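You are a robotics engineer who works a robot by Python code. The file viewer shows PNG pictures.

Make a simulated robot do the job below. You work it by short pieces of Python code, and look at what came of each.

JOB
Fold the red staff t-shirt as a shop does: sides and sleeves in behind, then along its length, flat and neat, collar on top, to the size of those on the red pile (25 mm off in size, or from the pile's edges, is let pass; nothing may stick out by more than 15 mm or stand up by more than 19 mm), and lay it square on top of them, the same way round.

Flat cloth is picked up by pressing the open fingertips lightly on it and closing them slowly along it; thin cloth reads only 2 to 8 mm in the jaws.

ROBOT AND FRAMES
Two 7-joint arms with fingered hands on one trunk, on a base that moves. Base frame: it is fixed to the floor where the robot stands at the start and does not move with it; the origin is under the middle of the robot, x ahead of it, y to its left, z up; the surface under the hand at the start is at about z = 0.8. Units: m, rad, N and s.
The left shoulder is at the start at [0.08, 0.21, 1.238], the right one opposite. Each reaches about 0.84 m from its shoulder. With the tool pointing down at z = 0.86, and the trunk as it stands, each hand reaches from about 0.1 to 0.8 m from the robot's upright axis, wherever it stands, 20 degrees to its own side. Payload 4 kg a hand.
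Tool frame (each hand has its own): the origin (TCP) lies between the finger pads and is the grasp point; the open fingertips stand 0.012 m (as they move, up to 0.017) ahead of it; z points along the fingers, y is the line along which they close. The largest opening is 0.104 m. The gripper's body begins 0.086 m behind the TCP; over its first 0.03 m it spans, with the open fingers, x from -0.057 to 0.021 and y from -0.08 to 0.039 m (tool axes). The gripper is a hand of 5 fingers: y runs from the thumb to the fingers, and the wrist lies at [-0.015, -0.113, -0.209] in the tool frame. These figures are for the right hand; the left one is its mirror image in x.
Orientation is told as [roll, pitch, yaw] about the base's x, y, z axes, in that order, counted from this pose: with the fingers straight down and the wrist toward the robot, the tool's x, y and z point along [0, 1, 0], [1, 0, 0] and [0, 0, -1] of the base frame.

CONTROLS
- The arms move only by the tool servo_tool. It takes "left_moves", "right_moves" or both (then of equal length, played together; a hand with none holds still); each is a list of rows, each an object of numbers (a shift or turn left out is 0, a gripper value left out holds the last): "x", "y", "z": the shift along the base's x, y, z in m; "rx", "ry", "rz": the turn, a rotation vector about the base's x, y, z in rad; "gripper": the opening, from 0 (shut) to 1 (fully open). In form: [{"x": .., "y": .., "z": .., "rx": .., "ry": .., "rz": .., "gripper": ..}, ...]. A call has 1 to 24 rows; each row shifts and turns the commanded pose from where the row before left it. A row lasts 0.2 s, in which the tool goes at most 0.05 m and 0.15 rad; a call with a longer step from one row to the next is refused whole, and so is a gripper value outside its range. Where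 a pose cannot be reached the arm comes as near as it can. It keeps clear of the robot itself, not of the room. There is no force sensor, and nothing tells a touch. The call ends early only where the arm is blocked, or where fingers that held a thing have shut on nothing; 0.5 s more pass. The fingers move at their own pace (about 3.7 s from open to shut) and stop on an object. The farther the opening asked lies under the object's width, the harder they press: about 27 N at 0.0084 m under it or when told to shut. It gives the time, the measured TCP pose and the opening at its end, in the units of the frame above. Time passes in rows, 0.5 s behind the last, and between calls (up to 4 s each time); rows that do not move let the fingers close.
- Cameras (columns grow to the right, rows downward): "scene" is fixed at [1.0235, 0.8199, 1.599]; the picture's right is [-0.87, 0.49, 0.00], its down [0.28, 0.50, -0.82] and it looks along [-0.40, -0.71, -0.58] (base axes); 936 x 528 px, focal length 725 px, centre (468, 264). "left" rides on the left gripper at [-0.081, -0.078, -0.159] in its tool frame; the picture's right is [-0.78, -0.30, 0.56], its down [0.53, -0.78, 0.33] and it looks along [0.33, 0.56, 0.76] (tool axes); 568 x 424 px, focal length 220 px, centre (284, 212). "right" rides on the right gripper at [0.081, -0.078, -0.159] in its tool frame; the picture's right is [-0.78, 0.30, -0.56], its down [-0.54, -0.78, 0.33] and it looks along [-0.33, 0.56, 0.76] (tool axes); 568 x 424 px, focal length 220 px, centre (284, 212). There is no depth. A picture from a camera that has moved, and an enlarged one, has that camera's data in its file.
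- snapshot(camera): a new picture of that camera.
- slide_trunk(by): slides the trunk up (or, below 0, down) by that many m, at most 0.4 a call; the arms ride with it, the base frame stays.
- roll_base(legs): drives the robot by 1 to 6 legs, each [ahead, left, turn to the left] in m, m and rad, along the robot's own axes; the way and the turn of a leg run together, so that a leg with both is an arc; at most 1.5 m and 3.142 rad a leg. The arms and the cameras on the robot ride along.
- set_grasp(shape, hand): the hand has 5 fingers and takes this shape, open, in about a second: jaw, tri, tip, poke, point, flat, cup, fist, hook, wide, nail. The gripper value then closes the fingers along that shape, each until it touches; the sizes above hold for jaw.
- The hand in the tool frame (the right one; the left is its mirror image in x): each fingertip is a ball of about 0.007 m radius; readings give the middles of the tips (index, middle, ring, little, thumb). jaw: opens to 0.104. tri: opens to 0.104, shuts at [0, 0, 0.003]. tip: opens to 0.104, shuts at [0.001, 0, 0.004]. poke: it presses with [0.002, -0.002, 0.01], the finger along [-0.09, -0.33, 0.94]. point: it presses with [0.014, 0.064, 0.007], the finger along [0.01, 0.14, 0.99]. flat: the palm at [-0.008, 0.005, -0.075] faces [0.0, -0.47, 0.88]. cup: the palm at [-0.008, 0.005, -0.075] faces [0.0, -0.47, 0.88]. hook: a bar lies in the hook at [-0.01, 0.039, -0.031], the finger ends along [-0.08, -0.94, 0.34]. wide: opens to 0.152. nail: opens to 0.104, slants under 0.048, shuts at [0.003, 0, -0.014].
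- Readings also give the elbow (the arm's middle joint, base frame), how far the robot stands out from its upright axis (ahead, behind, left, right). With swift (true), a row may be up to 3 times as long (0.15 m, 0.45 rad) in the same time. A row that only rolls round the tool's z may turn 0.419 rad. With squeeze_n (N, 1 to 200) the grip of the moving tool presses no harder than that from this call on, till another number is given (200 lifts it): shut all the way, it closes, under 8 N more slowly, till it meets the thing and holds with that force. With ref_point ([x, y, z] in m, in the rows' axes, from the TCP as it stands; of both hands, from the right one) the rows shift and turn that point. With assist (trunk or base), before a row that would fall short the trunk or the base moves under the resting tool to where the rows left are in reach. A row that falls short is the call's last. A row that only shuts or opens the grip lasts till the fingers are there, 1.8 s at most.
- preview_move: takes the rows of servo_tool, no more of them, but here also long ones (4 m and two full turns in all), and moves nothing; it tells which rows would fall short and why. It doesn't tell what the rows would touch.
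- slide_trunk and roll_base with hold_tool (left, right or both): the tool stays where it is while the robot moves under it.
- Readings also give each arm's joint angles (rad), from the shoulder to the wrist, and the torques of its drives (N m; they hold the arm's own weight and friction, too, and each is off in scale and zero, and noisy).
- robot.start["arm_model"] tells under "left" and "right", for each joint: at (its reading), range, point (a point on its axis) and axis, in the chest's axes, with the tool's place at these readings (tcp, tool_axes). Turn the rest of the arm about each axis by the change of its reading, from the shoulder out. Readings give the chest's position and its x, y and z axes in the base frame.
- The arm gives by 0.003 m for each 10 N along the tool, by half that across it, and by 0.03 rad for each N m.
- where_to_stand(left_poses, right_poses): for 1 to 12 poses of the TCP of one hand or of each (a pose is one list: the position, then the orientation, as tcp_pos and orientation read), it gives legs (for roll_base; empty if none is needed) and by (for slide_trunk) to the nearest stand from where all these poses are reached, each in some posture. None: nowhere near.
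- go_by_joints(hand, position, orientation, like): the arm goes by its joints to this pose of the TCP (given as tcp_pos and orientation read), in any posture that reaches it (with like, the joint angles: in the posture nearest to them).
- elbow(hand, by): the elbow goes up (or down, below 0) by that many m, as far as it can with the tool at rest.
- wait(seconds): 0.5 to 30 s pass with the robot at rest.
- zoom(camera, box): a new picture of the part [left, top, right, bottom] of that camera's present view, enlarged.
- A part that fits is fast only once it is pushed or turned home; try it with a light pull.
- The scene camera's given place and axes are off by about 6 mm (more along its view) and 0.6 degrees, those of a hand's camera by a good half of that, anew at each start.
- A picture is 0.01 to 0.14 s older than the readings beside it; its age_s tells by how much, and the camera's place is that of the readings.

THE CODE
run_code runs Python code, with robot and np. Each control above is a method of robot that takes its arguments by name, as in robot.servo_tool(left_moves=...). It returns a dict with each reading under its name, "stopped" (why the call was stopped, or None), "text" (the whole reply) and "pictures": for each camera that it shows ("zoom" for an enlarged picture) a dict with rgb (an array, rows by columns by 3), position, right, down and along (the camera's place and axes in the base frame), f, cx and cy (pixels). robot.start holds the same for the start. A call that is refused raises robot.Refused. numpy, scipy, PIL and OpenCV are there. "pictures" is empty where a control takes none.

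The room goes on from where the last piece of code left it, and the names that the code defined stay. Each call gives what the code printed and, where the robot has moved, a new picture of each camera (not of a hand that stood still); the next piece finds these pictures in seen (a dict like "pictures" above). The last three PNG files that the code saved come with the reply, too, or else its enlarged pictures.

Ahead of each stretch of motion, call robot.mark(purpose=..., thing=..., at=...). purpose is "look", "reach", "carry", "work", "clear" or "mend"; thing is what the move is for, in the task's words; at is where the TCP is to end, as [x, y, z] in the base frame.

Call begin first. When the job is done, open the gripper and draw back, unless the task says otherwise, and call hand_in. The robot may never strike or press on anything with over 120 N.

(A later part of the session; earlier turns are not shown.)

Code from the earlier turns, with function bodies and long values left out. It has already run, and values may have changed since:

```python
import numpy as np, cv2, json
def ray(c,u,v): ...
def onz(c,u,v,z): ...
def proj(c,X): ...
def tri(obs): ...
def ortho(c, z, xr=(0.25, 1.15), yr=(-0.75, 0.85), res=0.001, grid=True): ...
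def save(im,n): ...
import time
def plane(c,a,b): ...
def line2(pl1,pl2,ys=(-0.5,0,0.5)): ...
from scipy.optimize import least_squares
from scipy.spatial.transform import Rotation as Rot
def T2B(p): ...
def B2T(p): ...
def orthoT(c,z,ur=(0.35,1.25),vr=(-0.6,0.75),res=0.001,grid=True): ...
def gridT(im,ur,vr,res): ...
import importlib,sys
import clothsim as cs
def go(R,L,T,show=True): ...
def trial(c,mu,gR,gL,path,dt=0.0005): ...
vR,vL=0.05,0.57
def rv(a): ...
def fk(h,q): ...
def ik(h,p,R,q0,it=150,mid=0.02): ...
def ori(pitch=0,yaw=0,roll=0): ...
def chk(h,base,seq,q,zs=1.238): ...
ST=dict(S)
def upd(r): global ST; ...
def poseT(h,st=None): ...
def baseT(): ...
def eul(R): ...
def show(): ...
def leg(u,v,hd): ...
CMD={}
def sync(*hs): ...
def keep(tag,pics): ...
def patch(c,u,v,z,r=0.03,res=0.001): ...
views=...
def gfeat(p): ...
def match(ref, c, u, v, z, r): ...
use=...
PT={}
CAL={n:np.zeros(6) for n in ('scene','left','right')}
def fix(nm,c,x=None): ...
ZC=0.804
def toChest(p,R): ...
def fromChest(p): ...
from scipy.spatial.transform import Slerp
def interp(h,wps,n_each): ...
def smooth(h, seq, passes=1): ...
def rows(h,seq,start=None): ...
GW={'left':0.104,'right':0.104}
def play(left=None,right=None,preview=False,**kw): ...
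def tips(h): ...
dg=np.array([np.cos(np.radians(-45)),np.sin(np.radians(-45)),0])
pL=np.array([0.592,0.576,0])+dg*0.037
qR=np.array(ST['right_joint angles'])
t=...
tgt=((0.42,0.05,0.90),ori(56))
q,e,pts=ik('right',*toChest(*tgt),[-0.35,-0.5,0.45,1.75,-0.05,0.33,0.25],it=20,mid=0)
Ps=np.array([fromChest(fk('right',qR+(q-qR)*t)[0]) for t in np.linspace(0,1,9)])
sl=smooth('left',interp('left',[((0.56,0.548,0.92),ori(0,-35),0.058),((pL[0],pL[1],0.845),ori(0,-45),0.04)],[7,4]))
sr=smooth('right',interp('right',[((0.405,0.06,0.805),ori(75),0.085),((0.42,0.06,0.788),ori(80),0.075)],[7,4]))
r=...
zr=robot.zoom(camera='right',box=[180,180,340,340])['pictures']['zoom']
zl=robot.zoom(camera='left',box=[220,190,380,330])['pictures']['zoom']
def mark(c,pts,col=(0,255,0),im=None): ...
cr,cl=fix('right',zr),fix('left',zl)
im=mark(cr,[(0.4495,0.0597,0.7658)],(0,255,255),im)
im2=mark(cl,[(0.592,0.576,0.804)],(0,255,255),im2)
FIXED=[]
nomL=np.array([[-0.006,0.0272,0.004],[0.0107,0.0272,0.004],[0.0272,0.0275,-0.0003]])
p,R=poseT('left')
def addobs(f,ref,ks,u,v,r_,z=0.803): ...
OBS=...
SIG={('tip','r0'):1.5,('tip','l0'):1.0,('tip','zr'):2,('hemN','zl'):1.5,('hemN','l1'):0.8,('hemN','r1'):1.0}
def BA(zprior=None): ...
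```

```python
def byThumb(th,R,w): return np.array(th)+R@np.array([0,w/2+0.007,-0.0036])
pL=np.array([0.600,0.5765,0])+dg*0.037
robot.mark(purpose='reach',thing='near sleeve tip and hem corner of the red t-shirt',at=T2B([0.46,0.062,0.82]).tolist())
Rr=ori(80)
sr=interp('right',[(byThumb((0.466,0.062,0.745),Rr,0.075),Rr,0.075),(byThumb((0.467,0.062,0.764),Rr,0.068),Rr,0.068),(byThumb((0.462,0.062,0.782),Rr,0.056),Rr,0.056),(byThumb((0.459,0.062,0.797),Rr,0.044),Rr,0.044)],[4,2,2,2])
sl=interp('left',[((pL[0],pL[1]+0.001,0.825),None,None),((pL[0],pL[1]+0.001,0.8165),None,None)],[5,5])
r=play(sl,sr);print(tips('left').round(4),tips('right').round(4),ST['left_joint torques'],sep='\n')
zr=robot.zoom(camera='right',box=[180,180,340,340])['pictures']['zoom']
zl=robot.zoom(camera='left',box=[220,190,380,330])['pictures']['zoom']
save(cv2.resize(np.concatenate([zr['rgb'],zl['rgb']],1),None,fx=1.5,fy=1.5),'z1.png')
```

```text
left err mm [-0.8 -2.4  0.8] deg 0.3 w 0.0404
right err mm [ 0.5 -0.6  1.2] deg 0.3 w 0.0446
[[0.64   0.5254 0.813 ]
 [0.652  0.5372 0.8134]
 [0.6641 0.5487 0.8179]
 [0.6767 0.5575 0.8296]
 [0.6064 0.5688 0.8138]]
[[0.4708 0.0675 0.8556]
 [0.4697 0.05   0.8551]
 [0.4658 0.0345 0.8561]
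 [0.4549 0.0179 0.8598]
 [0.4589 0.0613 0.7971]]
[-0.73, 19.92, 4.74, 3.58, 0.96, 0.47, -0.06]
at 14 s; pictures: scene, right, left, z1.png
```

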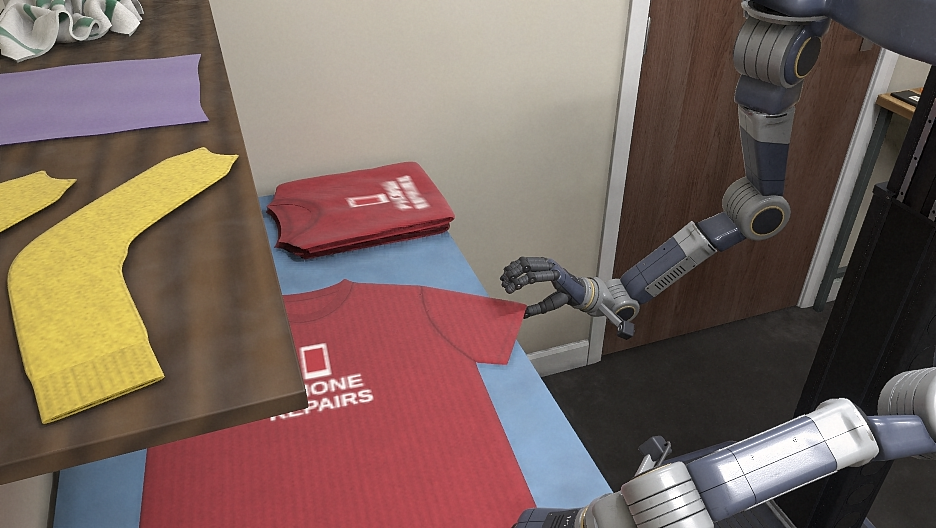

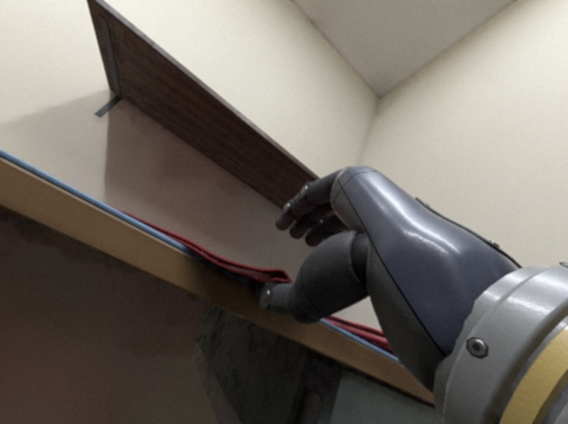

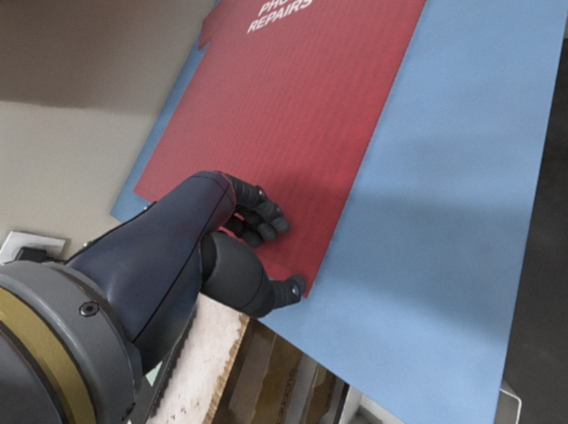

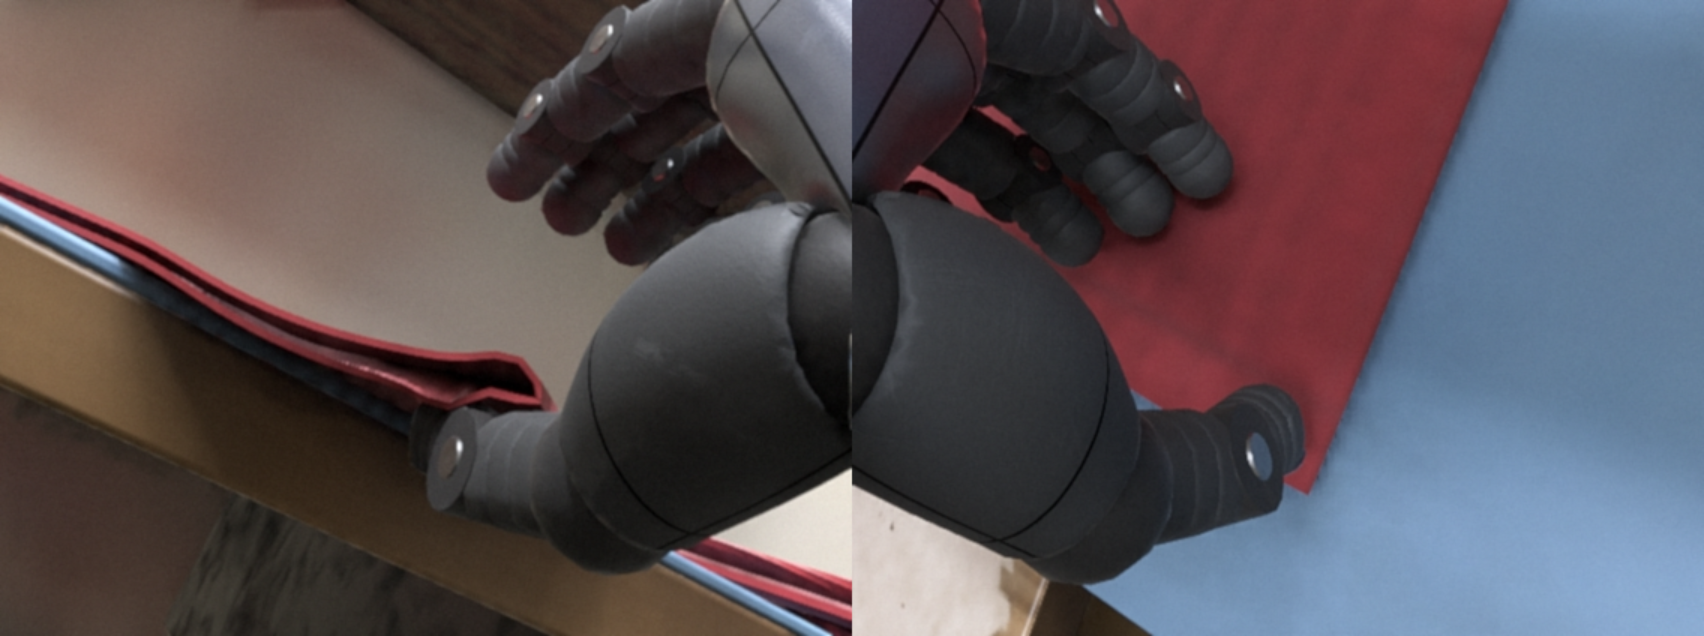

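```python
sr=interp('right',[(byThumb((0.464,0.062,0.801),Rr,0.02),Rr,0.02),(byThumb((0.466,0.062,0.803),Rr,0.0),Rr,0.0),(None,None,None)],[4,4,1])
sl=interp('left',[((pL[0]+0.001,pL[1]+0.001,0.8115),None,None),(None,None,None)],[5,4])
r=play(sl,sr);print(tips('left').round(4),ST['left_fingertips'],tips('right').round(4),ST['left_joint torques'],sep='\n')
def zz2(br=[180,180,340,340],bl=[220,190,380,330],f=1.5):
    global zr,zl
    zr=robot.zoom(camera='right',box=br)['pictures']['zoom']
    zl=robot.zoom(camera='left',box=bl)['pictures']['zoom']
    save(cv2.resize(np.concatenate([zr['rgb'],zl['rgb']],1),None,fx=f,fy=f),'z1.png')
zz2()
```

```text
left err mm [-0.3 -2.   2. ] deg 0.2 w 0.0403
right err mm [ 0.1 -0.1  1.1] deg 0.2 w 0.0
[[0.641  0.5266 0.8094]
 [0.6535 0.5376 0.8098]
 [0.6655 0.5492 0.8143]
 [0.6781 0.558  0.826 ]
 [0.6071 0.5691 0.8111]]
[[-0.0061, 0.026, 0.0042], [0.0105, 0.0271, 0.0038], [0.0272, 0.0275, -0.0007], [0.0424, 0.0302, -0.0123], [0.0001, -0.028, 0.0023]]
[[0.4686 0.0672 0.8136]
 [0.4675 0.0512 0.8145]
 [0.4653 0.0351 0.8118]
 [0.4524 0.0194 0.8164]
 [0.4659 0.0614 0.7995]]
[-1.02, 16.99, 3.52, 3.29, 0.53, 0.29, -0.07]
at 17 s; pictures: scene, right, left, z1.png
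```

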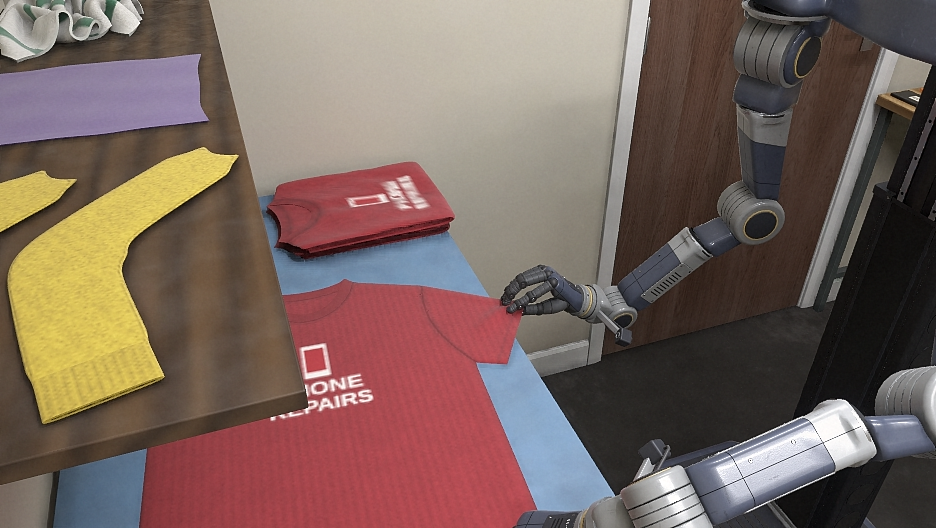

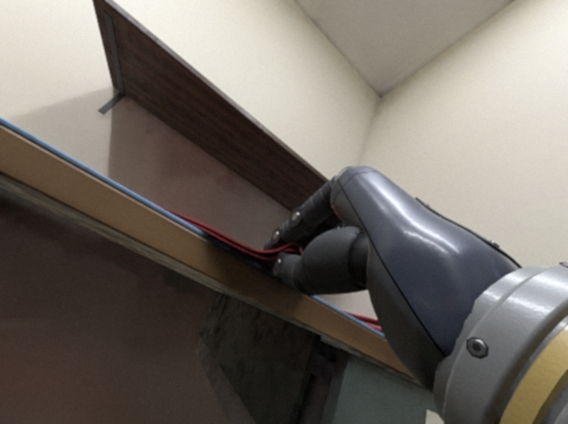

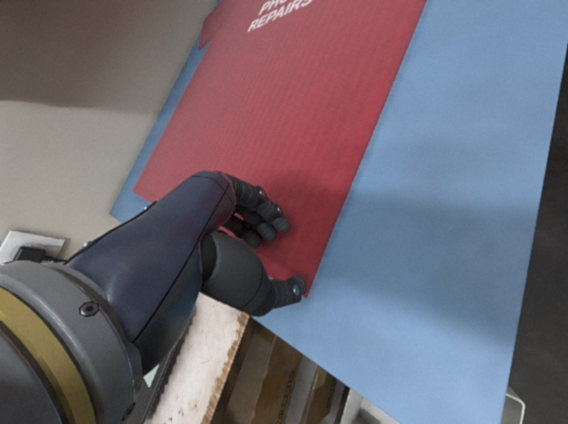

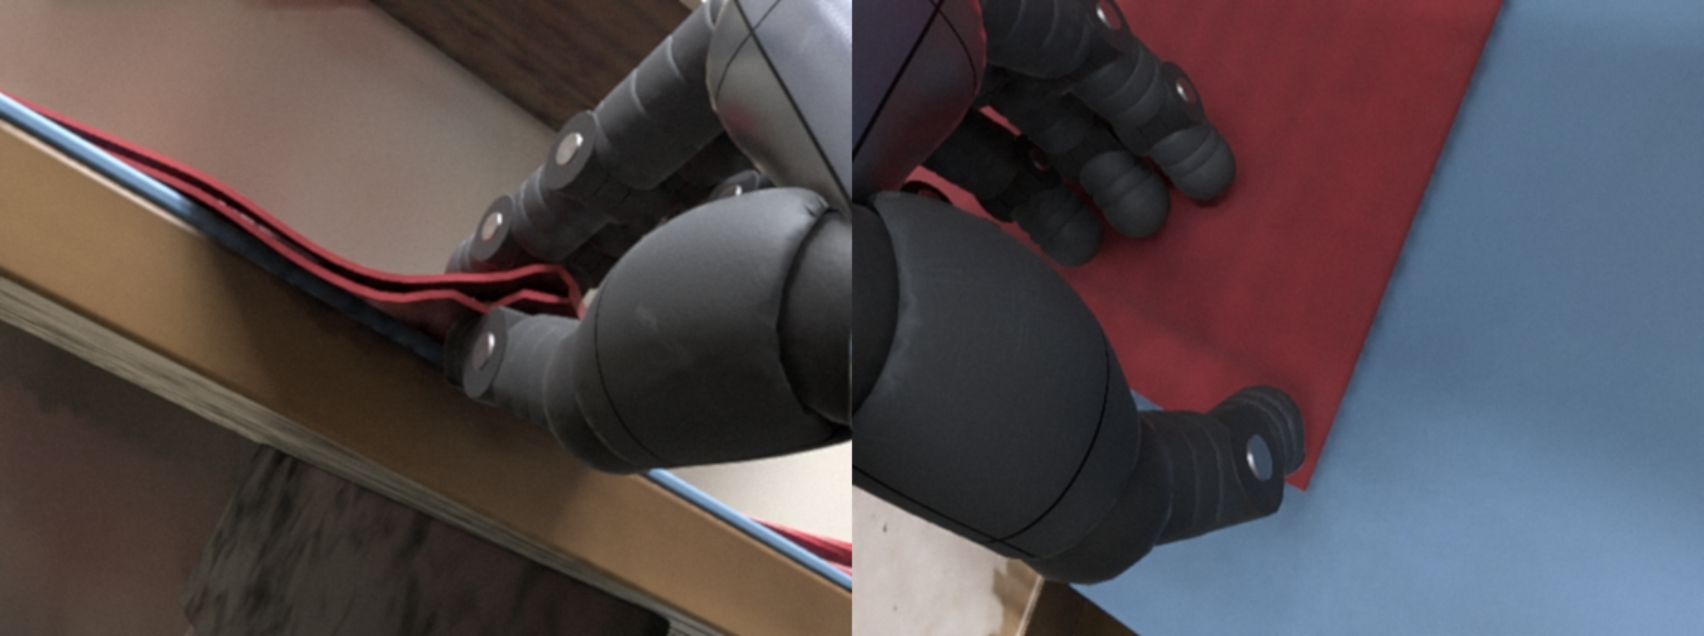

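```python
robot.mark(purpose='reach',thing='hem corner of the red t-shirt (pinch)',at=T2B(CMD['left'][0]+dg*0.02).tolist())
p0=CMD['left'][0].copy()
sl=interp('left',[(p0+dg*0.014,None,0.012),(p0+dg*0.020,None,0.0),(None,None,None)],[7,1,3])
sl[7]=(p0+dg*0.017,sl[7][1],0.0)
r=play(sl);print(tips('left').round(4),ST['left_joint torques'],sep='\n');zz2()
```

```text
left err mm [ 0.1 -1.4  1.3] deg 0.1 w 0.0066
[[0.645  0.5241 0.8101]
 [0.6554 0.5375 0.8099]
 [0.665  0.5504 0.8127]
 [0.6774 0.5604 0.8246]
 [0.639  0.5342 0.814 ]]
[-0.88, 18.22, 3.25, 3.58, 0.62, 0.25, -0.02]
at 20 s; pictures: scene, left, z1.png
```

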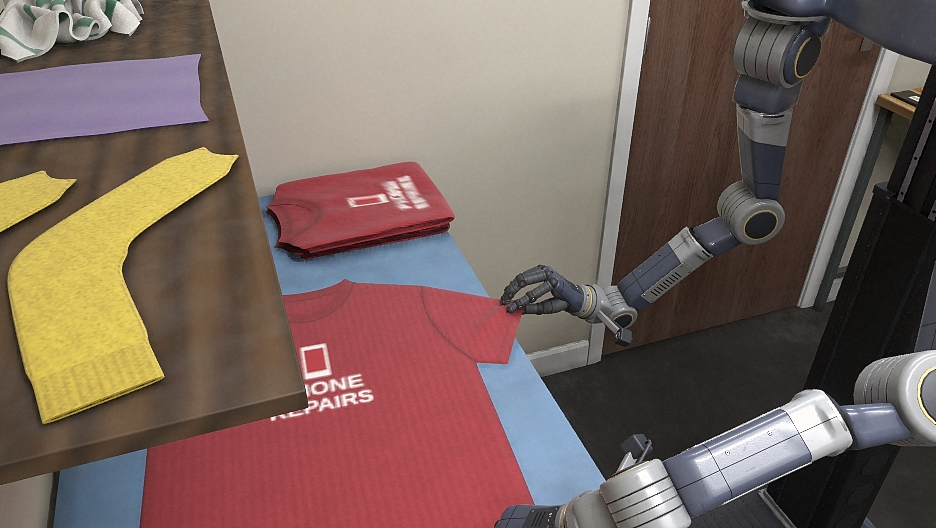

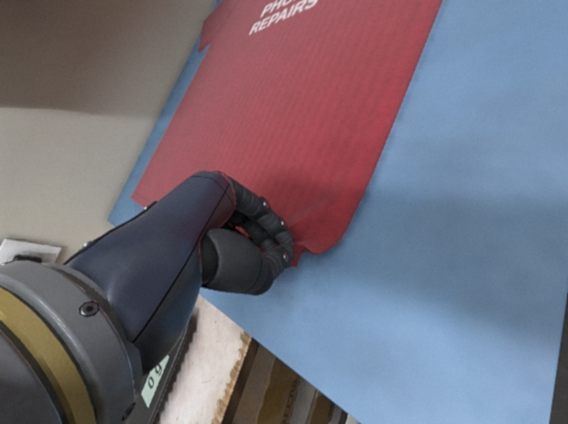

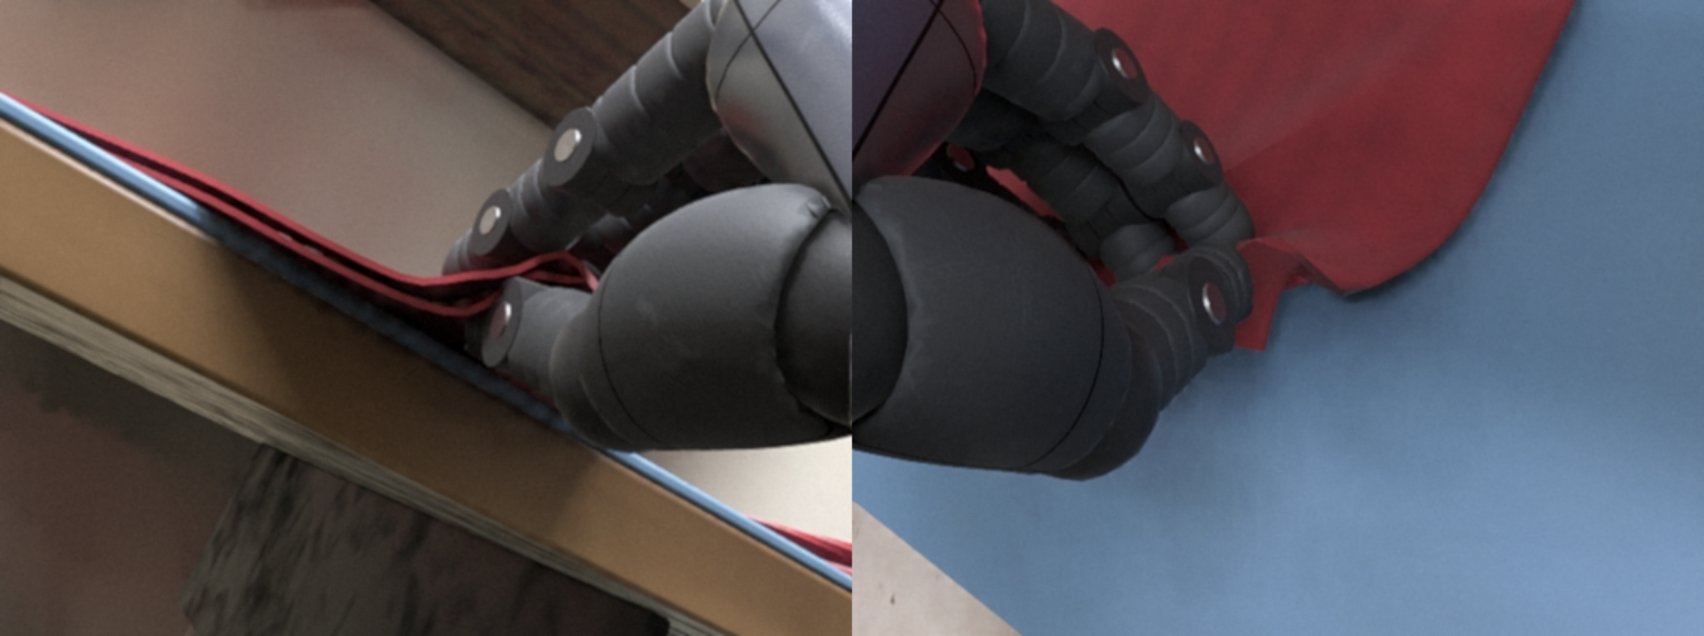

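```python
def orz(R,deg): return R@rv(np.array([0,0,1.])*np.radians(deg))
def ease(n):
    t=np.arange(1,n+1)/n;return 0.5*t+0.5*(0.5-0.5*np.cos(np.pi*t))
def spline(h,wps,n,ts=None):
    """smooth path through waypoints (p,R,w), n rows, eased; ts = relative times of the waypoints"""
    from scipy.interpolate import PchipInterpolator
    Ps=[CMD[h][0]];Rs=[CMD[h][1]];Ws=[GW[h]]
    for p,R,w in wps:
        Ps.append(Ps[-1] if p is None else np.array(p,float));Rs.append(Rs[-1] if R is None else R);Ws.append(Ws[-1] if w is None else w)
    T=np.linspace(0,1,len(Ps)) if ts is None else np.r_[0,np.array(ts,float)/ts[-1]]
    t=np.clip(ease(n),0,1);P=PchipInterpolator(T,np.array(Ps))(t);Rq=Slerp(T,Rot.from_matrix(np.array(Rs)))(t).as_matrix();W=np.interp(t,T,Ws)
    return list(zip(P,Rq,W))
RLhang=orz(ori(65,-18),25);print(RLhang.round(2))
robot.mark(purpose='work',thing='red t-shirt: turn it face down',at=T2B([0.45,0.058,1.05]).tolist())
sl=spline('left',[((0.635,0.535,0.85),ori(3,-44),None),((0.545,0.541,0.95),orz(ori(25,-33),8),None)],14,[1,3])
sr=spline('right',[((0.464,0.061,0.87),ori(78),None),((0.45,0.058,1.05),ori(70),None)],14,[1,3])
r=play(sl,sr,preview=True)
if 'fall short' not in r['text']: r=play(sl,sr);show();zz2()
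```

```text
[[ 0.45  0.23  0.86]
 [ 0.81 -0.52 -0.28]
 [ 0.38  0.82 -0.42]]
every row is in reach
left fingertips at the last pose, as now bent (base frame): [[0.629, 0.431, 0.952], [0.64, 0.443, 0.952], [0.65, 0.456, 0.955], [0.659, 0.468, 0.968], [0.624, 0.442, 0.952]]
right fingertips at the last pose, as now bent (base frame): [[0.459, -0.011, 1.051], [0.455, -0.032, 1.053], [0.449, -0.044, 1.051], [0.436, -0.058, 1.057], [0.454, -0.02, 1.045]]
left err mm [-0.6 -1.3  1.3] deg 0.3 w 0.0042
right err mm [ 0.  -0.1  1.3] deg 0.2 w 0.0
t 23.1 base [-0.03   0.308 -0.355] chest z 1.2376
left [0.5444 0.5397 0.9513] z-axis [ 0.354 -0.235 -0.905] y-axis [ 0.675 -0.606  0.421] w 0.0042 elb [0.12 0.7  1.01] q [1.147, 0.726, -1.15, 1.529, 1.34, -0.929, -0.812]
right [0.45   0.0579 1.0513] z-axis [ 0.94   0.001 -0.34 ] y-axis [0.34  0.003 0.94 ] w 0.0 elb [-0.08  0.06  0.97] q [-0.398, -0.428, 0.51, 2.033, -0.072, 0.227, 0.286]
at 24 s; pictures: scene, right, left, z1.png
```

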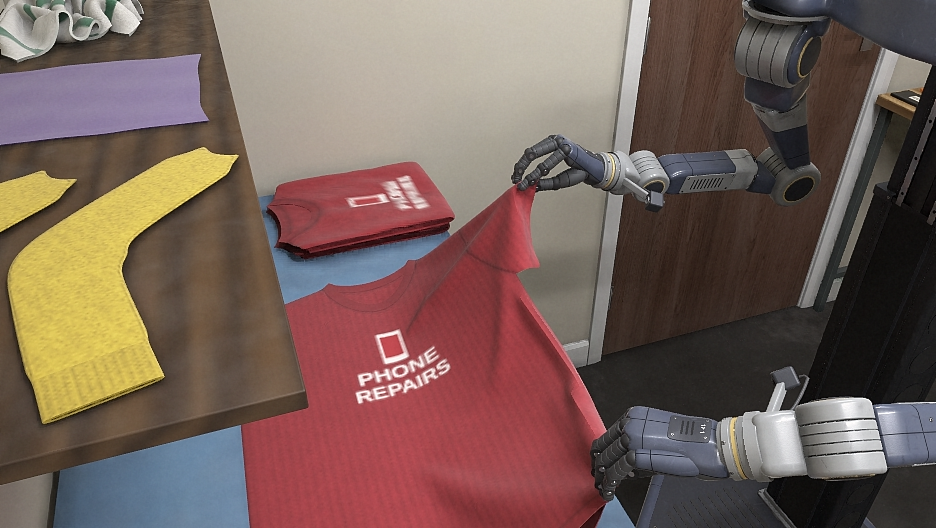

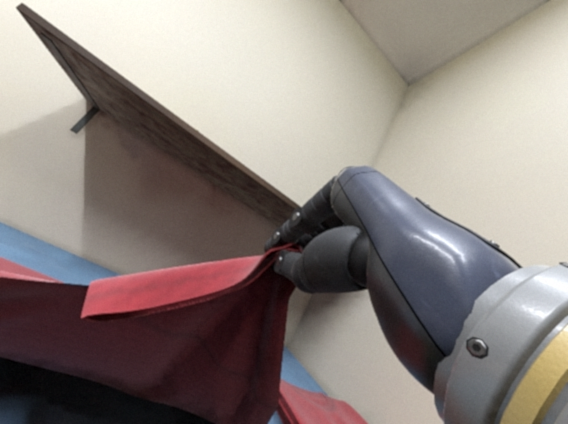

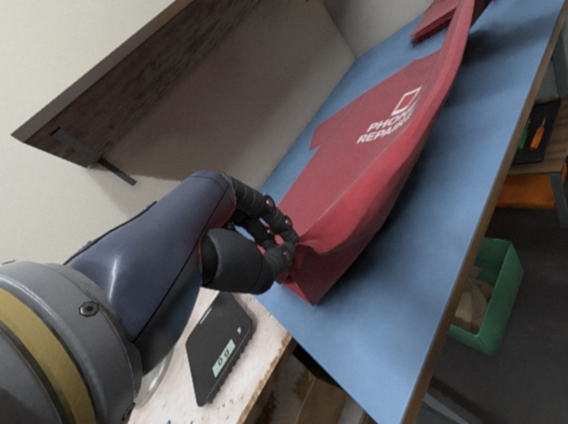

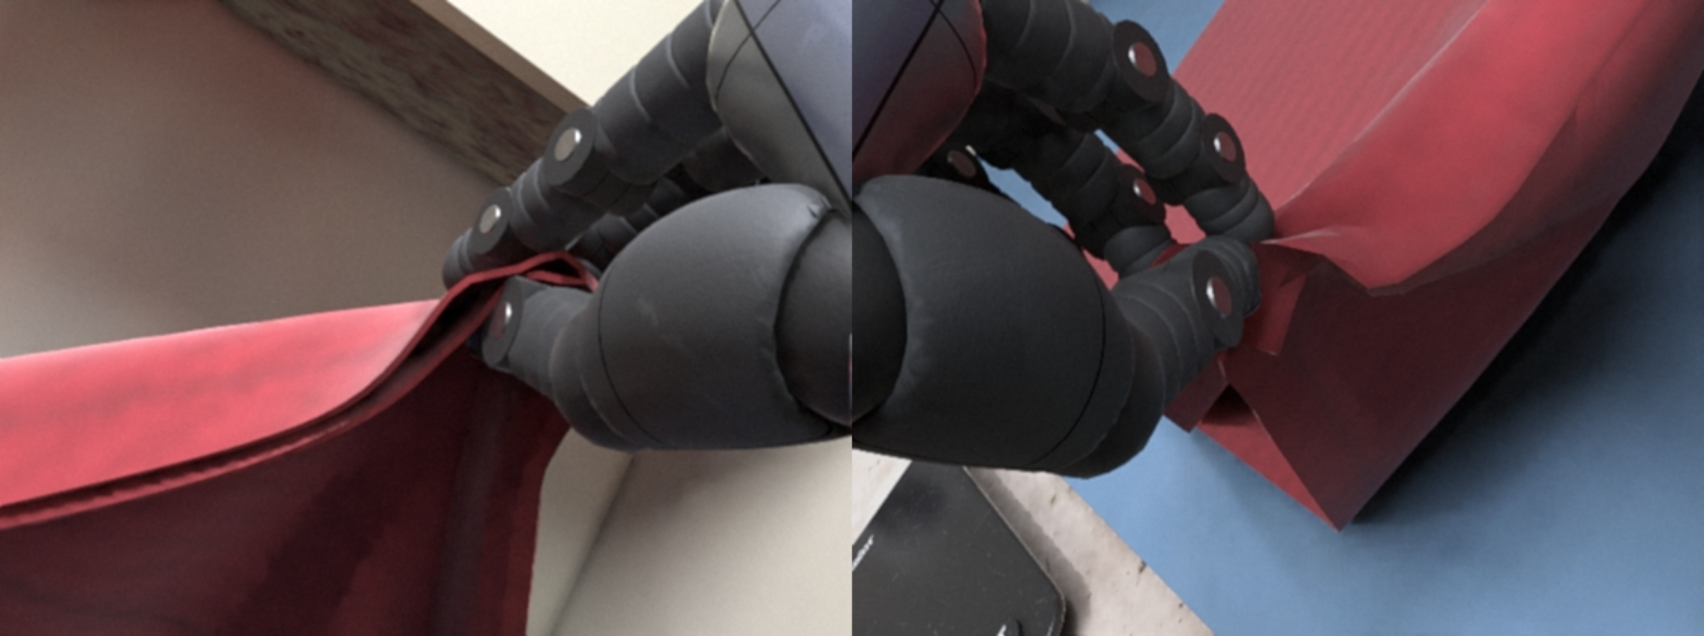

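```python
RLtop=orz(ori(88,-15),25)
robot.mark(purpose='work',thing='red t-shirt: turn it face down',at=T2B([0.41,0.058,1.46]).tolist())
sl=spline('left',[((0.45,0.543,1.11),orz(ori(58,-22),20),None),((0.41,0.543,1.316),RLtop,None)],22)
sr=spline('right',[((0.43,0.058,1.25),ori(85),None),((0.41,0.058,1.46),ori(103),None)],22)
r=play(sl,sr,preview=True)
if 'fall short' not in r['text']: r=play(sl,sr);show()
```

```text
every row is in reach
left fingertips at the last pose, as now bent (base frame): [[0.49, 0.454, 1.322], [0.499, 0.472, 1.329], [0.503, 0.487, 1.333], [0.497, 0.504, 1.34], [0.49, 0.464, 1.316]]
right fingertips at the last pose, as now bent (base frame): [[0.419, -0.004, 1.464], [0.415, -0.025, 1.465], [0.41, -0.037, 1.461], [0.395, -0.051, 1.46], [0.418, -0.014, 1.457]]
left err mm [-0.9 -1.2  1.3] deg 0.3 w 0.0024
right err mm [0.3 0.4 1.2] deg 0.3 w 0.0
t 30.0 base [-0.03   0.308 -0.355] chest z 1.2377
left [0.4091 0.5418 1.3173] z-axis [ 0.966 -0.255 -0.032] y-axis [-0.079 -0.414  0.907] w 0.0024 elb [0.06 0.66 0.97] q [1.389, 0.515, -0.787, 2.286, 1.735, -0.616, -1.114]
right [0.4103 0.0584 1.4612] z-axis [0.973 0.002 0.229] y-axis [-0.229  0.003  0.973] w 0.0 elb [0.26 0.21 1.06] q [-0.429, 0.976, 0.764, 2.327, 0.646, -0.925, -0.801]
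at 30 s; pictures: scene, right, left
```

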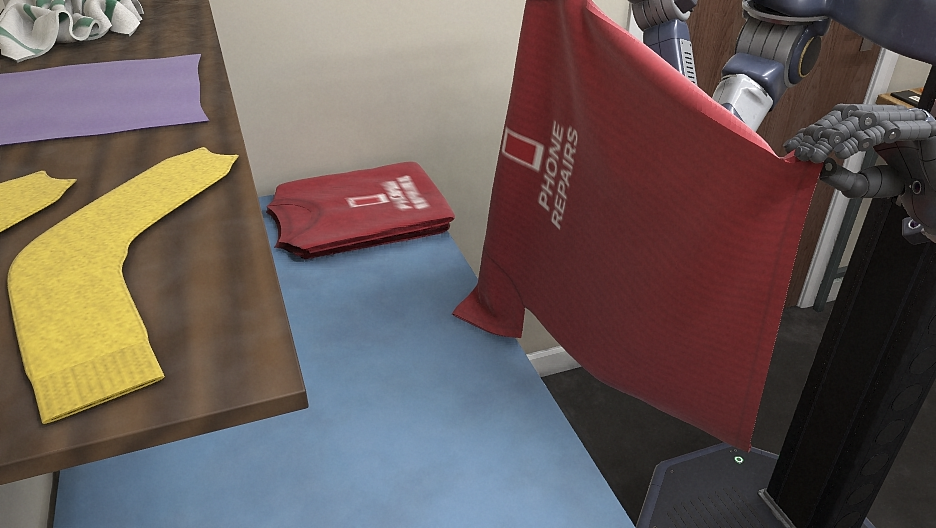

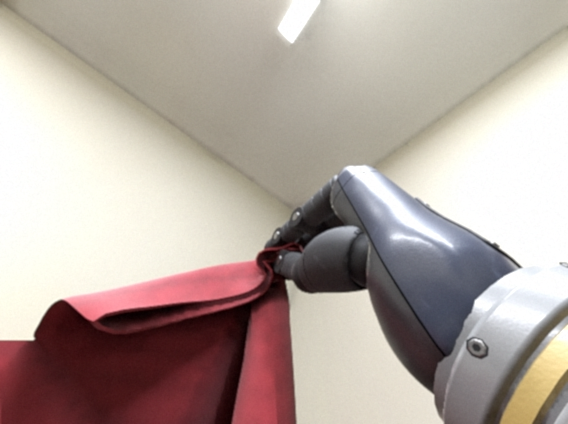

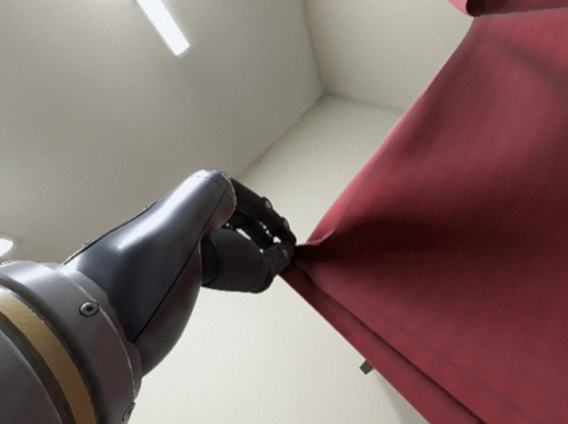

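```python
zs=robot.zoom(camera='scene',box=[740,90,936,220])['pictures']['zoom'];save(zs['rgb'],'z2.png')
zz2(br=[200,180,340,320],bl=[230,190,370,330])
print(ST['left_fingertips'],ST['right_fingertips'])
cS=fix('scene',seen['scene']);print('sleeve tip on table',B2T(onz(cS,453,313,0.803)),B2T(onz(cS,520,337,0.803)))
```

```text
[[-0.007, 0.0099, 0.0043], [0.0115, 0.005, 0.003], [0.0271, 0.0037, -0.0003], [0.042, 0.0065, -0.0114], [-0.0021, 0.0025, -0.0008]] [[0.0069, 0.0025, 0.0037], [-0.0145, 0.0033, 0.0041], [-0.0271, -0.0001, -0.0001], [-0.0425, 0.0027, -0.012], [-0.002, -0.0045, 0.0027]]
sleeve tip on table [0.56283543 0.02986393 0.803     ] [0.47758464 0.12935036 0.803     ]
at 32 s; pictures: z2.png, z1.png
```

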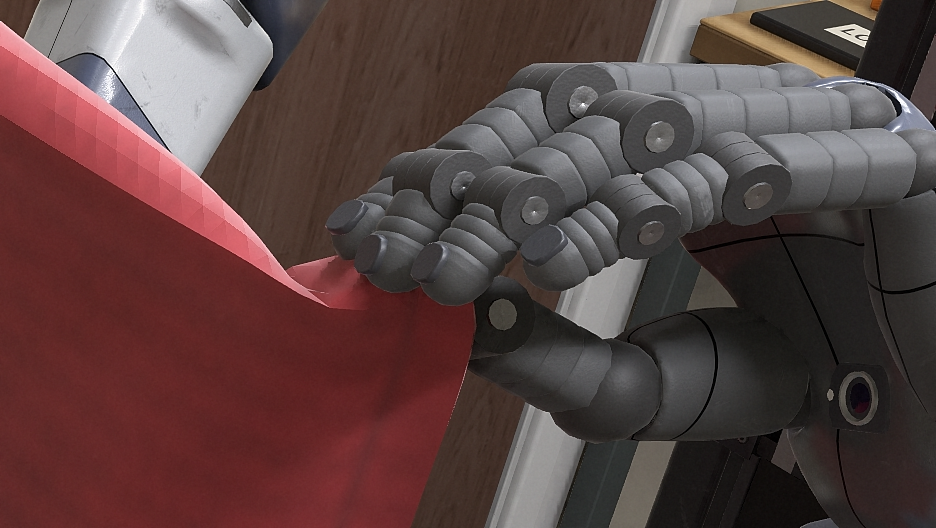

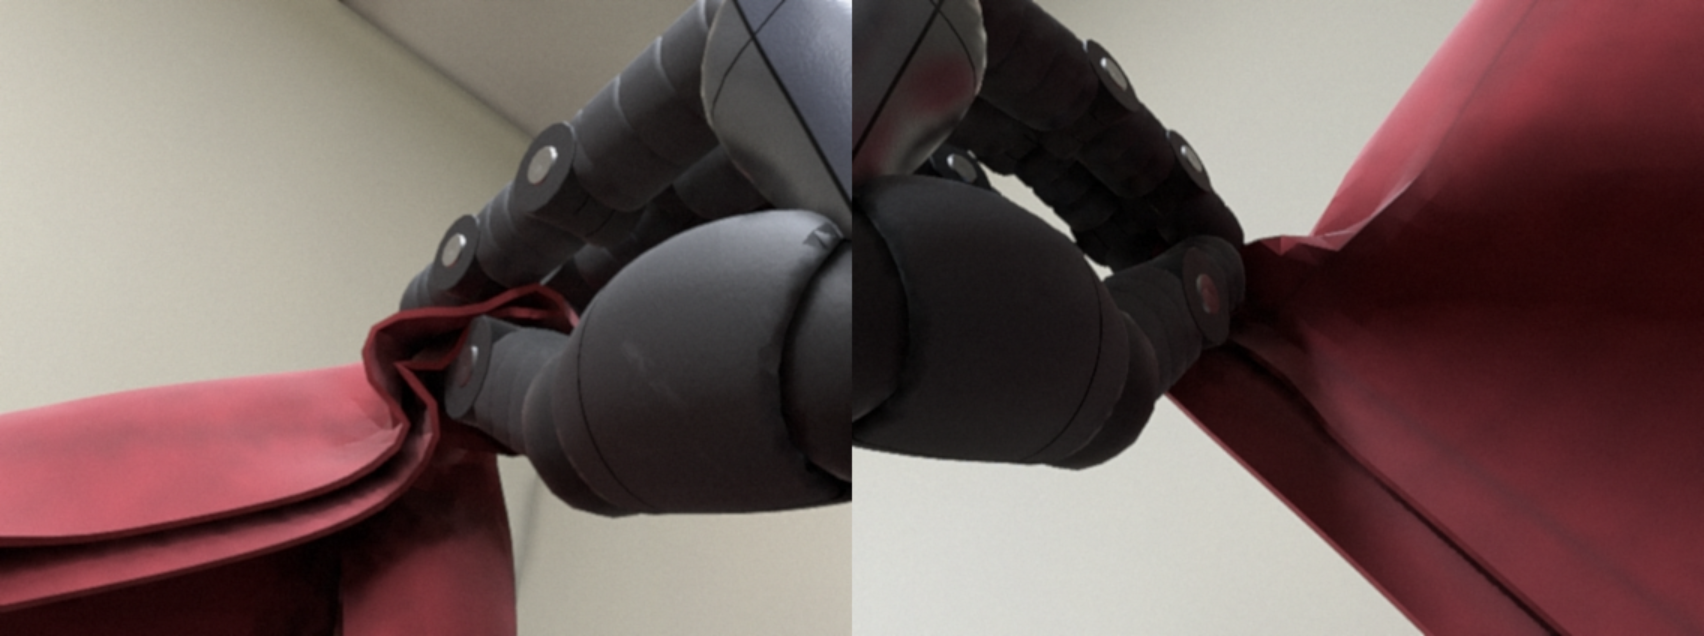

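```python
import copy
src=open('clothsim.py').read().replace('ZT=0.797; UE=0.483','ZT=0.802; UE=0.482').replace('half=[(0,0.254),(0.417,0.255),(0.397,0.301),(0.539,0.389),(0.648,0.216),(0.695,0.095),(0.708,0.081),(0.688,0.045)]','half=[(0,0.2475),(0.417,0.2475),(0.400,0.293),(0.531,0.381),(0.645,0.211),(0.690,0.093),(0.703,0.079),(0.684,0.045)]').replace('(0.684,0)','(0.680,0)')
open('clothsim.py','w').write(src);importlib.reload(cs)
def start(c,mu):
    C=cs.Cloth(c=c,mu=mu);C.place((0.847,0.558),np.radians(4.2));C.run([],[],0.4,dt=0.0005)
    C.g=[C.near((0.524,0.345)),C.near((0.02,0.228))]
    C.run(C.g,[(0.45,0.058,1.05),(0.53,0.555,0.95)],2.5,dt=0.0005);C.run(C.g,[(0.41,0.058,1.46),(0.41,0.543,1.316)],4,dt=0.0005);C.run(C.g,[(0.41,0.058,1.46),(0.41,0.543,1.316)],1,dt=0.0005)
    return C
def cont(C,path,sc=260):
    C=copy.deepcopy(C);fr=[C.draw(sc)]
    for R,L,T in path: C.run(C.g,[R,L],T,dt=0.0005);fr.append(C.draw(sc))
    return C,np.concatenate(fr,1)
t=time.time()
CA=start(0.021,0.35)
vR,vL=0.058,0.555
pa=[((0.39,vR,1.25),(0.39,vL,1.13),2),((0.62,vR,1.15),(0.58,vL,1.05),2),((0.85,vR,1.10),(0.77,vL,1.02),2),((1.03,vR,1.10),(0.94,vL,1.02),2),((1.0,vR,1.0),(0.97,vL,0.9),1.5),((0.85,vR,0.93),(0.9,vL,0.88),1.5)]
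pb=[((0.39,vR,1.12),(0.39,vL+.01,1.15),2.5),((0.60,vR,0.98),(0.60,vL+.01,1.0),2),((0.85,vR,0.96),(0.83,vL+.01,0.96),2),((1.08,vR,1.0),(0.97,vL,0.95),2),((1.0,vR,1.0),(0.97,vL,0.9),1.5),((0.85,vR,0.93),(0.9,vL,0.88),1.5)]
save(cont(CA,pa)[1],'sim1.png');save(cont(CA,pb)[1],'sim2.png');print(time.time()-t)
```

```text
Traceback (most recent call last):
  File "code27", line 4, in <module>
    open('clothsim.py','w').write(src);importlib.reload(cs)
                                       ~~~~~~~~~~~~~~~~^^^^
ImportError: module clothsim not in sys.modules
at 32 s; pictures: none, as the robot has not moved
```

```python
import types
def loadsim(src):
    m=types.SimpleNamespace();d={};exec(src,d);m.__dict__.update(d);return m
cs=loadsim(src)
def start(c,mu):
    C=cs.Cloth(c=c,mu=mu);C.place((0.847,0.558),np.radians(4.2));C.run([],[],0.4,dt=0.0005)
    C.g=[C.near((0.524,0.345)),C.near((0.02,0.228))]
    C.run(C.g,[(0.45,0.058,1.05),(0.53,0.555,0.95)],2.5,dt=0.0005);C.run(C.g,[(0.41,0.058,1.46),(0.41,0.543,1.316)],4,dt=0.0005);C.run(C.g,[(0.41,0.058,1.46),(0.41,0.543,1.316)],1,dt=0.0005)
    return C
def cont(C,path,sc=260):
    C=copy.copy(C);C.x=C.x.copy();C.v=C.v.copy();fr=[C.draw(sc)]
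    for R,L,T in path: C.run(C.g,[R,L],T,dt=0.0005);fr.append(C.draw(sc))
    return C,np.concatenate(fr,1)
t=time.time()
CA=start(0.021,0.35)
vR,vL=0.058,0.555
pa=[((0.39,vR,1.25),(0.39,vL,1.13),2),((0.62,vR,1.15),(0.58,vL,1.05),2),((0.85,vR,1.10),(0.77,vL,1.02),2),((1.03,vR,1.10),(0.94,vL,1.02),2),((1.0,vR,1.0),(0.97,vL,0.9),1.5),((0.85,vR,0.93),(0.9,vL,0.88),1.5)]
pb=[((0.39,vR,1.12),(0.39,vL+.01,1.15),2.5),((0.60,vR,0.98),(0.60,vL+.01,1.0),2),((0.85,vR,0.96),(0.83,vL+.01,0.96),2),((1.08,vR,1.0),(0.97,vL,0.95),2),((1.0,vR,1.0),(0.97,vL,0.9),1.5),((0.85,vR,0.93),(0.9,vL,0.88),1.5)]
save(cont(CA,pa)[1],'sim1.png');save(cont(CA,pb)[1],'sim2.png');print(time.time()-t)
```

```text
12.957990169525146
at 32 s; pictures: sim1.png, sim2.png
```

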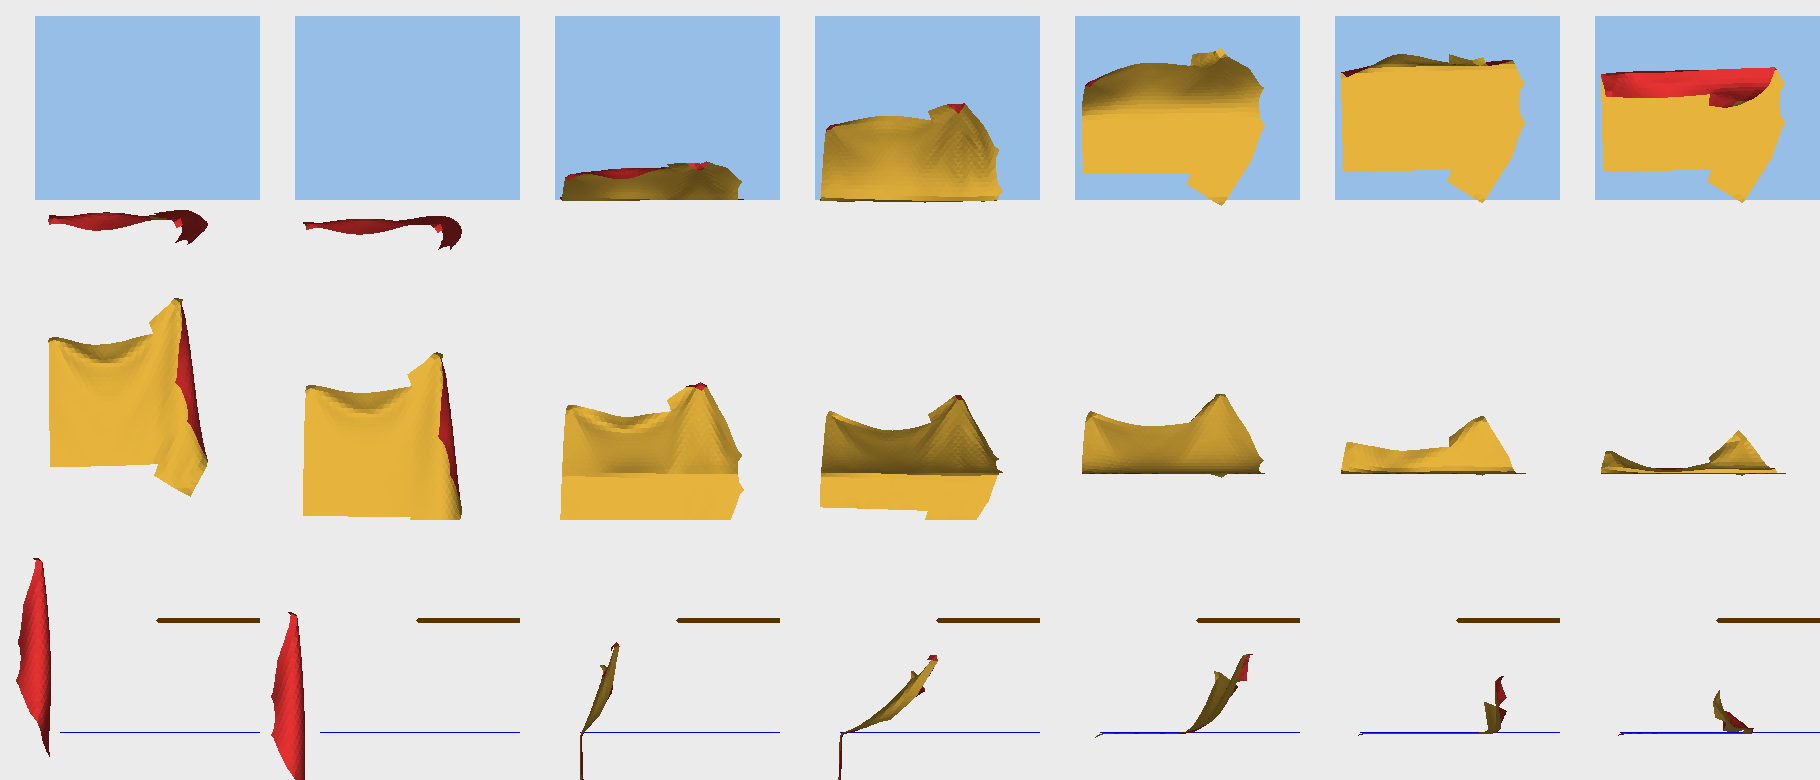

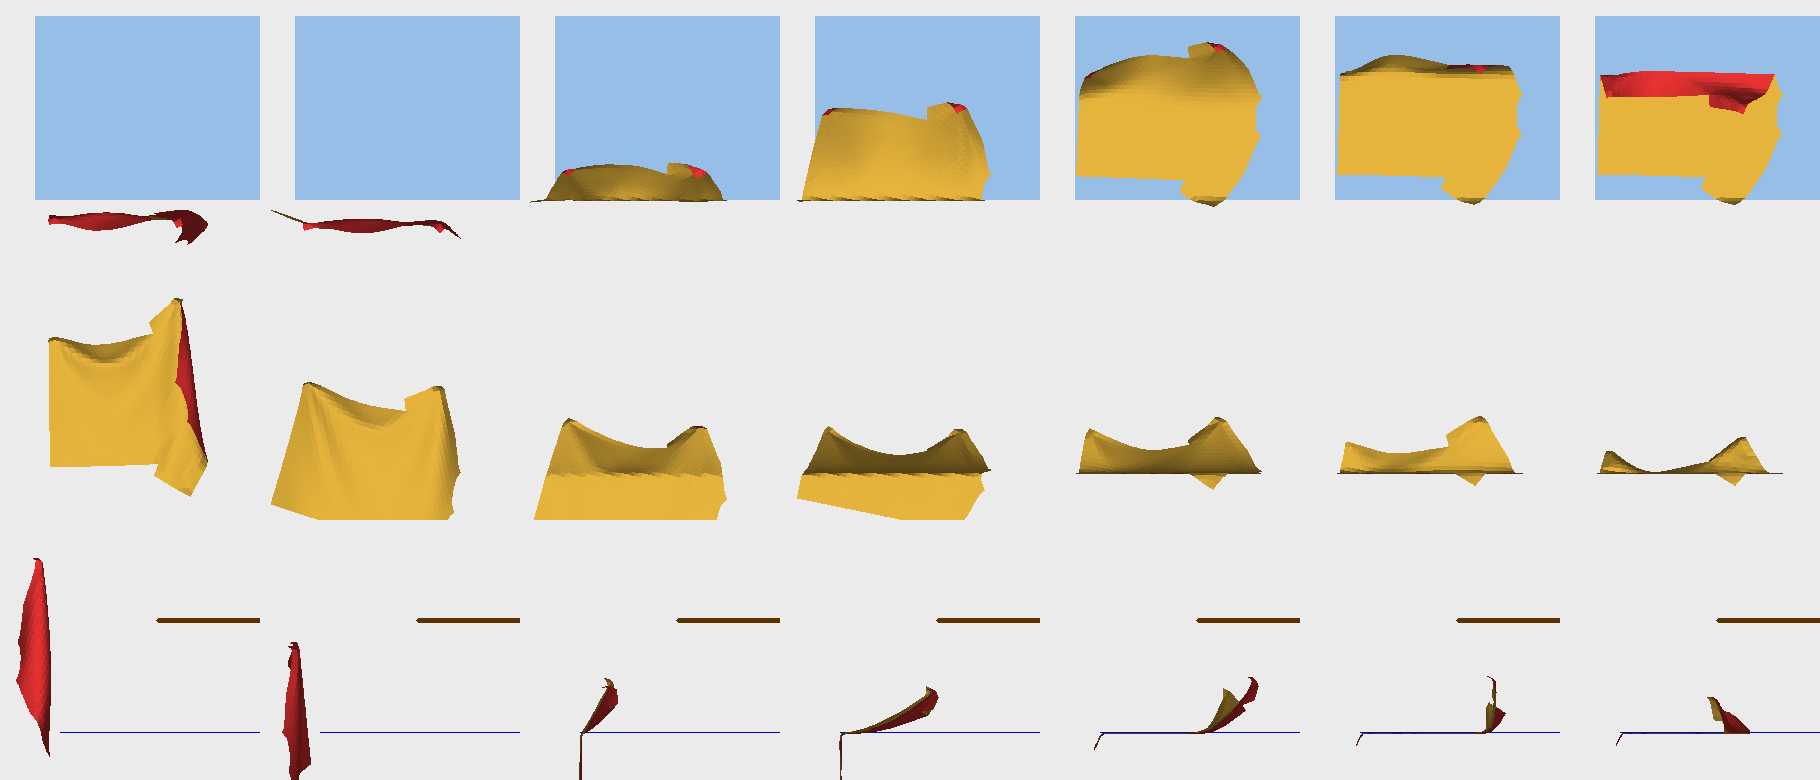

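```python
robot.mark(purpose='work',thing='red t-shirt: turn it face down',at=T2B([0.40,0.058,1.22]).tolist())
sl=spline('left',[((0.385,0.546,1.25),orz(ori(78,-15),25),None),((0.40,0.548,1.115),orz(ori(58,-15),20),None)],12,[1,2.5])
sr=spline('right',[((0.385,0.058,1.38),ori(97),None),((0.40,0.058,1.22),ori(80),None)],12,[1,2.5])
r=play(sl,sr,preview=True)
if 'fall short' not in r['text']: r=play(sl,sr);show();print(ST['left_fingertips'])
```

```text
right hand would fall short: row 7, 8, 9 (row 7: the arm would meet the robot's body; short by 0.02 m and 0.035 rad; another posture of the arm reaches the last pose; with assist the robot looks for a place from which the rows are in reach)
left fingertips at the last pose, as now bent (base frame): [[0.489, 0.465, 1.122], [0.494, 0.478, 1.122], [0.5, 0.493, 1.127], [0.499, 0.508, 1.139], [0.483, 0.472, 1.118]]
right fingertips at the last pose, as now bent (base frame): [[0.409, -0.002, 1.222], [0.406, -0.023, 1.223], [0.4, -0.035, 1.221], [0.386, -0.049, 1.225], [0.406, -0.012, 1.215]]
at 32 s; pictures: scene
```

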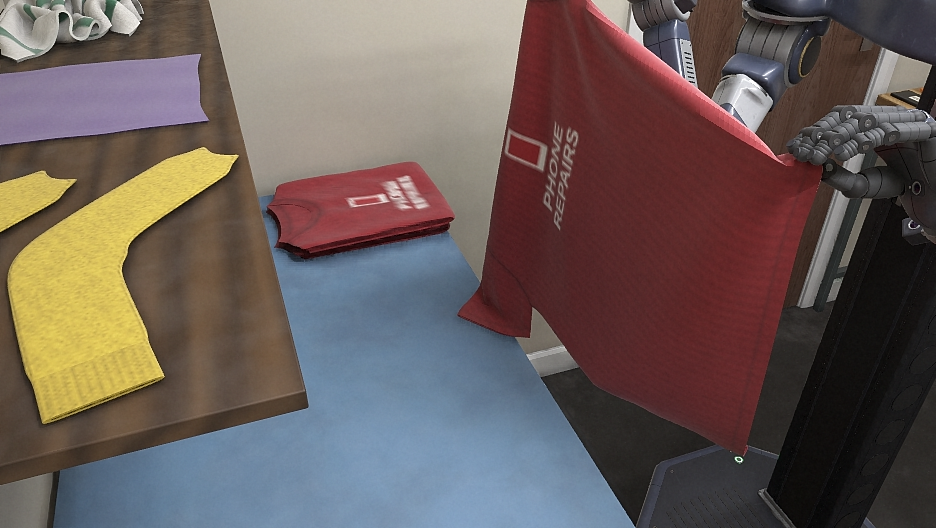

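```python
for uu,p1 in ((0.41,99),(0.42,99),(0.43,100)):
    sl=spline('left',[((0.405,0.546,1.25),orz(ori(78,-15),25),None),((0.41,0.548,1.115),orz(ori(58,-15),20),None)],12,[1,2.5])
    sr=spline('right',[((uu,0.058,1.38),ori(p1),None),((uu,0.058,1.22),ori(85),None)],12,[1,2.5])
    r=play(sl,sr,preview=True)
    if 'fall short' not in r['text']: r=play(sl,sr);show();print(ST['left_fingertips']);break
```

```text
every row is in reach
left fingertips at the last pose, as now bent (base frame): [[0.499, 0.463, 1.122], [0.504, 0.476, 1.122], [0.51, 0.491, 1.127], [0.509, 0.506, 1.139], [0.493, 0.47, 1.118]]
right fingertips at the last pose, as now bent (base frame): [[0.419, -0.004, 1.222], [0.416, -0.025, 1.223], [0.41, -0.037, 1.221], [0.395, -0.051, 1.224], [0.416, -0.014, 1.215]]
left err mm [-0.6 -0.8  1.3] deg 0.2 w 0.0017
right err mm [ 0.2 -0.8  0.9] deg 0.2 w 0.0
t 35.3 base [-0.03   0.308 -0.355] chest z 1.2383
left [0.4094 0.5472 1.1163] z-axis [ 0.82  -0.22  -0.528] y-axis [ 0.389 -0.461  0.797] w 0.0017 elb [0.04 0.51 0.94] q [1.602, -0.007, -0.838, 2.246, 1.398, -1.271, -1.182]
right [0.4102 0.0572 1.2209] z-axis [ 0.996 -0.    -0.084] y-axis [0.084 0.001 0.996] w 0.0 elb [-0.07  0.    0.98] q [-0.805, -0.497, 0.939, 2.367, 1.145, 0.159, -0.764]
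[[-0.0019, 0.0115, 0.0041], [0.0107, 0.0066, 0.0039], [0.0271, 0.0025, 0.0005], [0.0424, 0.0052, -0.0113], [-0.0008, 0.0033, -0.0009]]
at 35 s; pictures: scene, right, left
```

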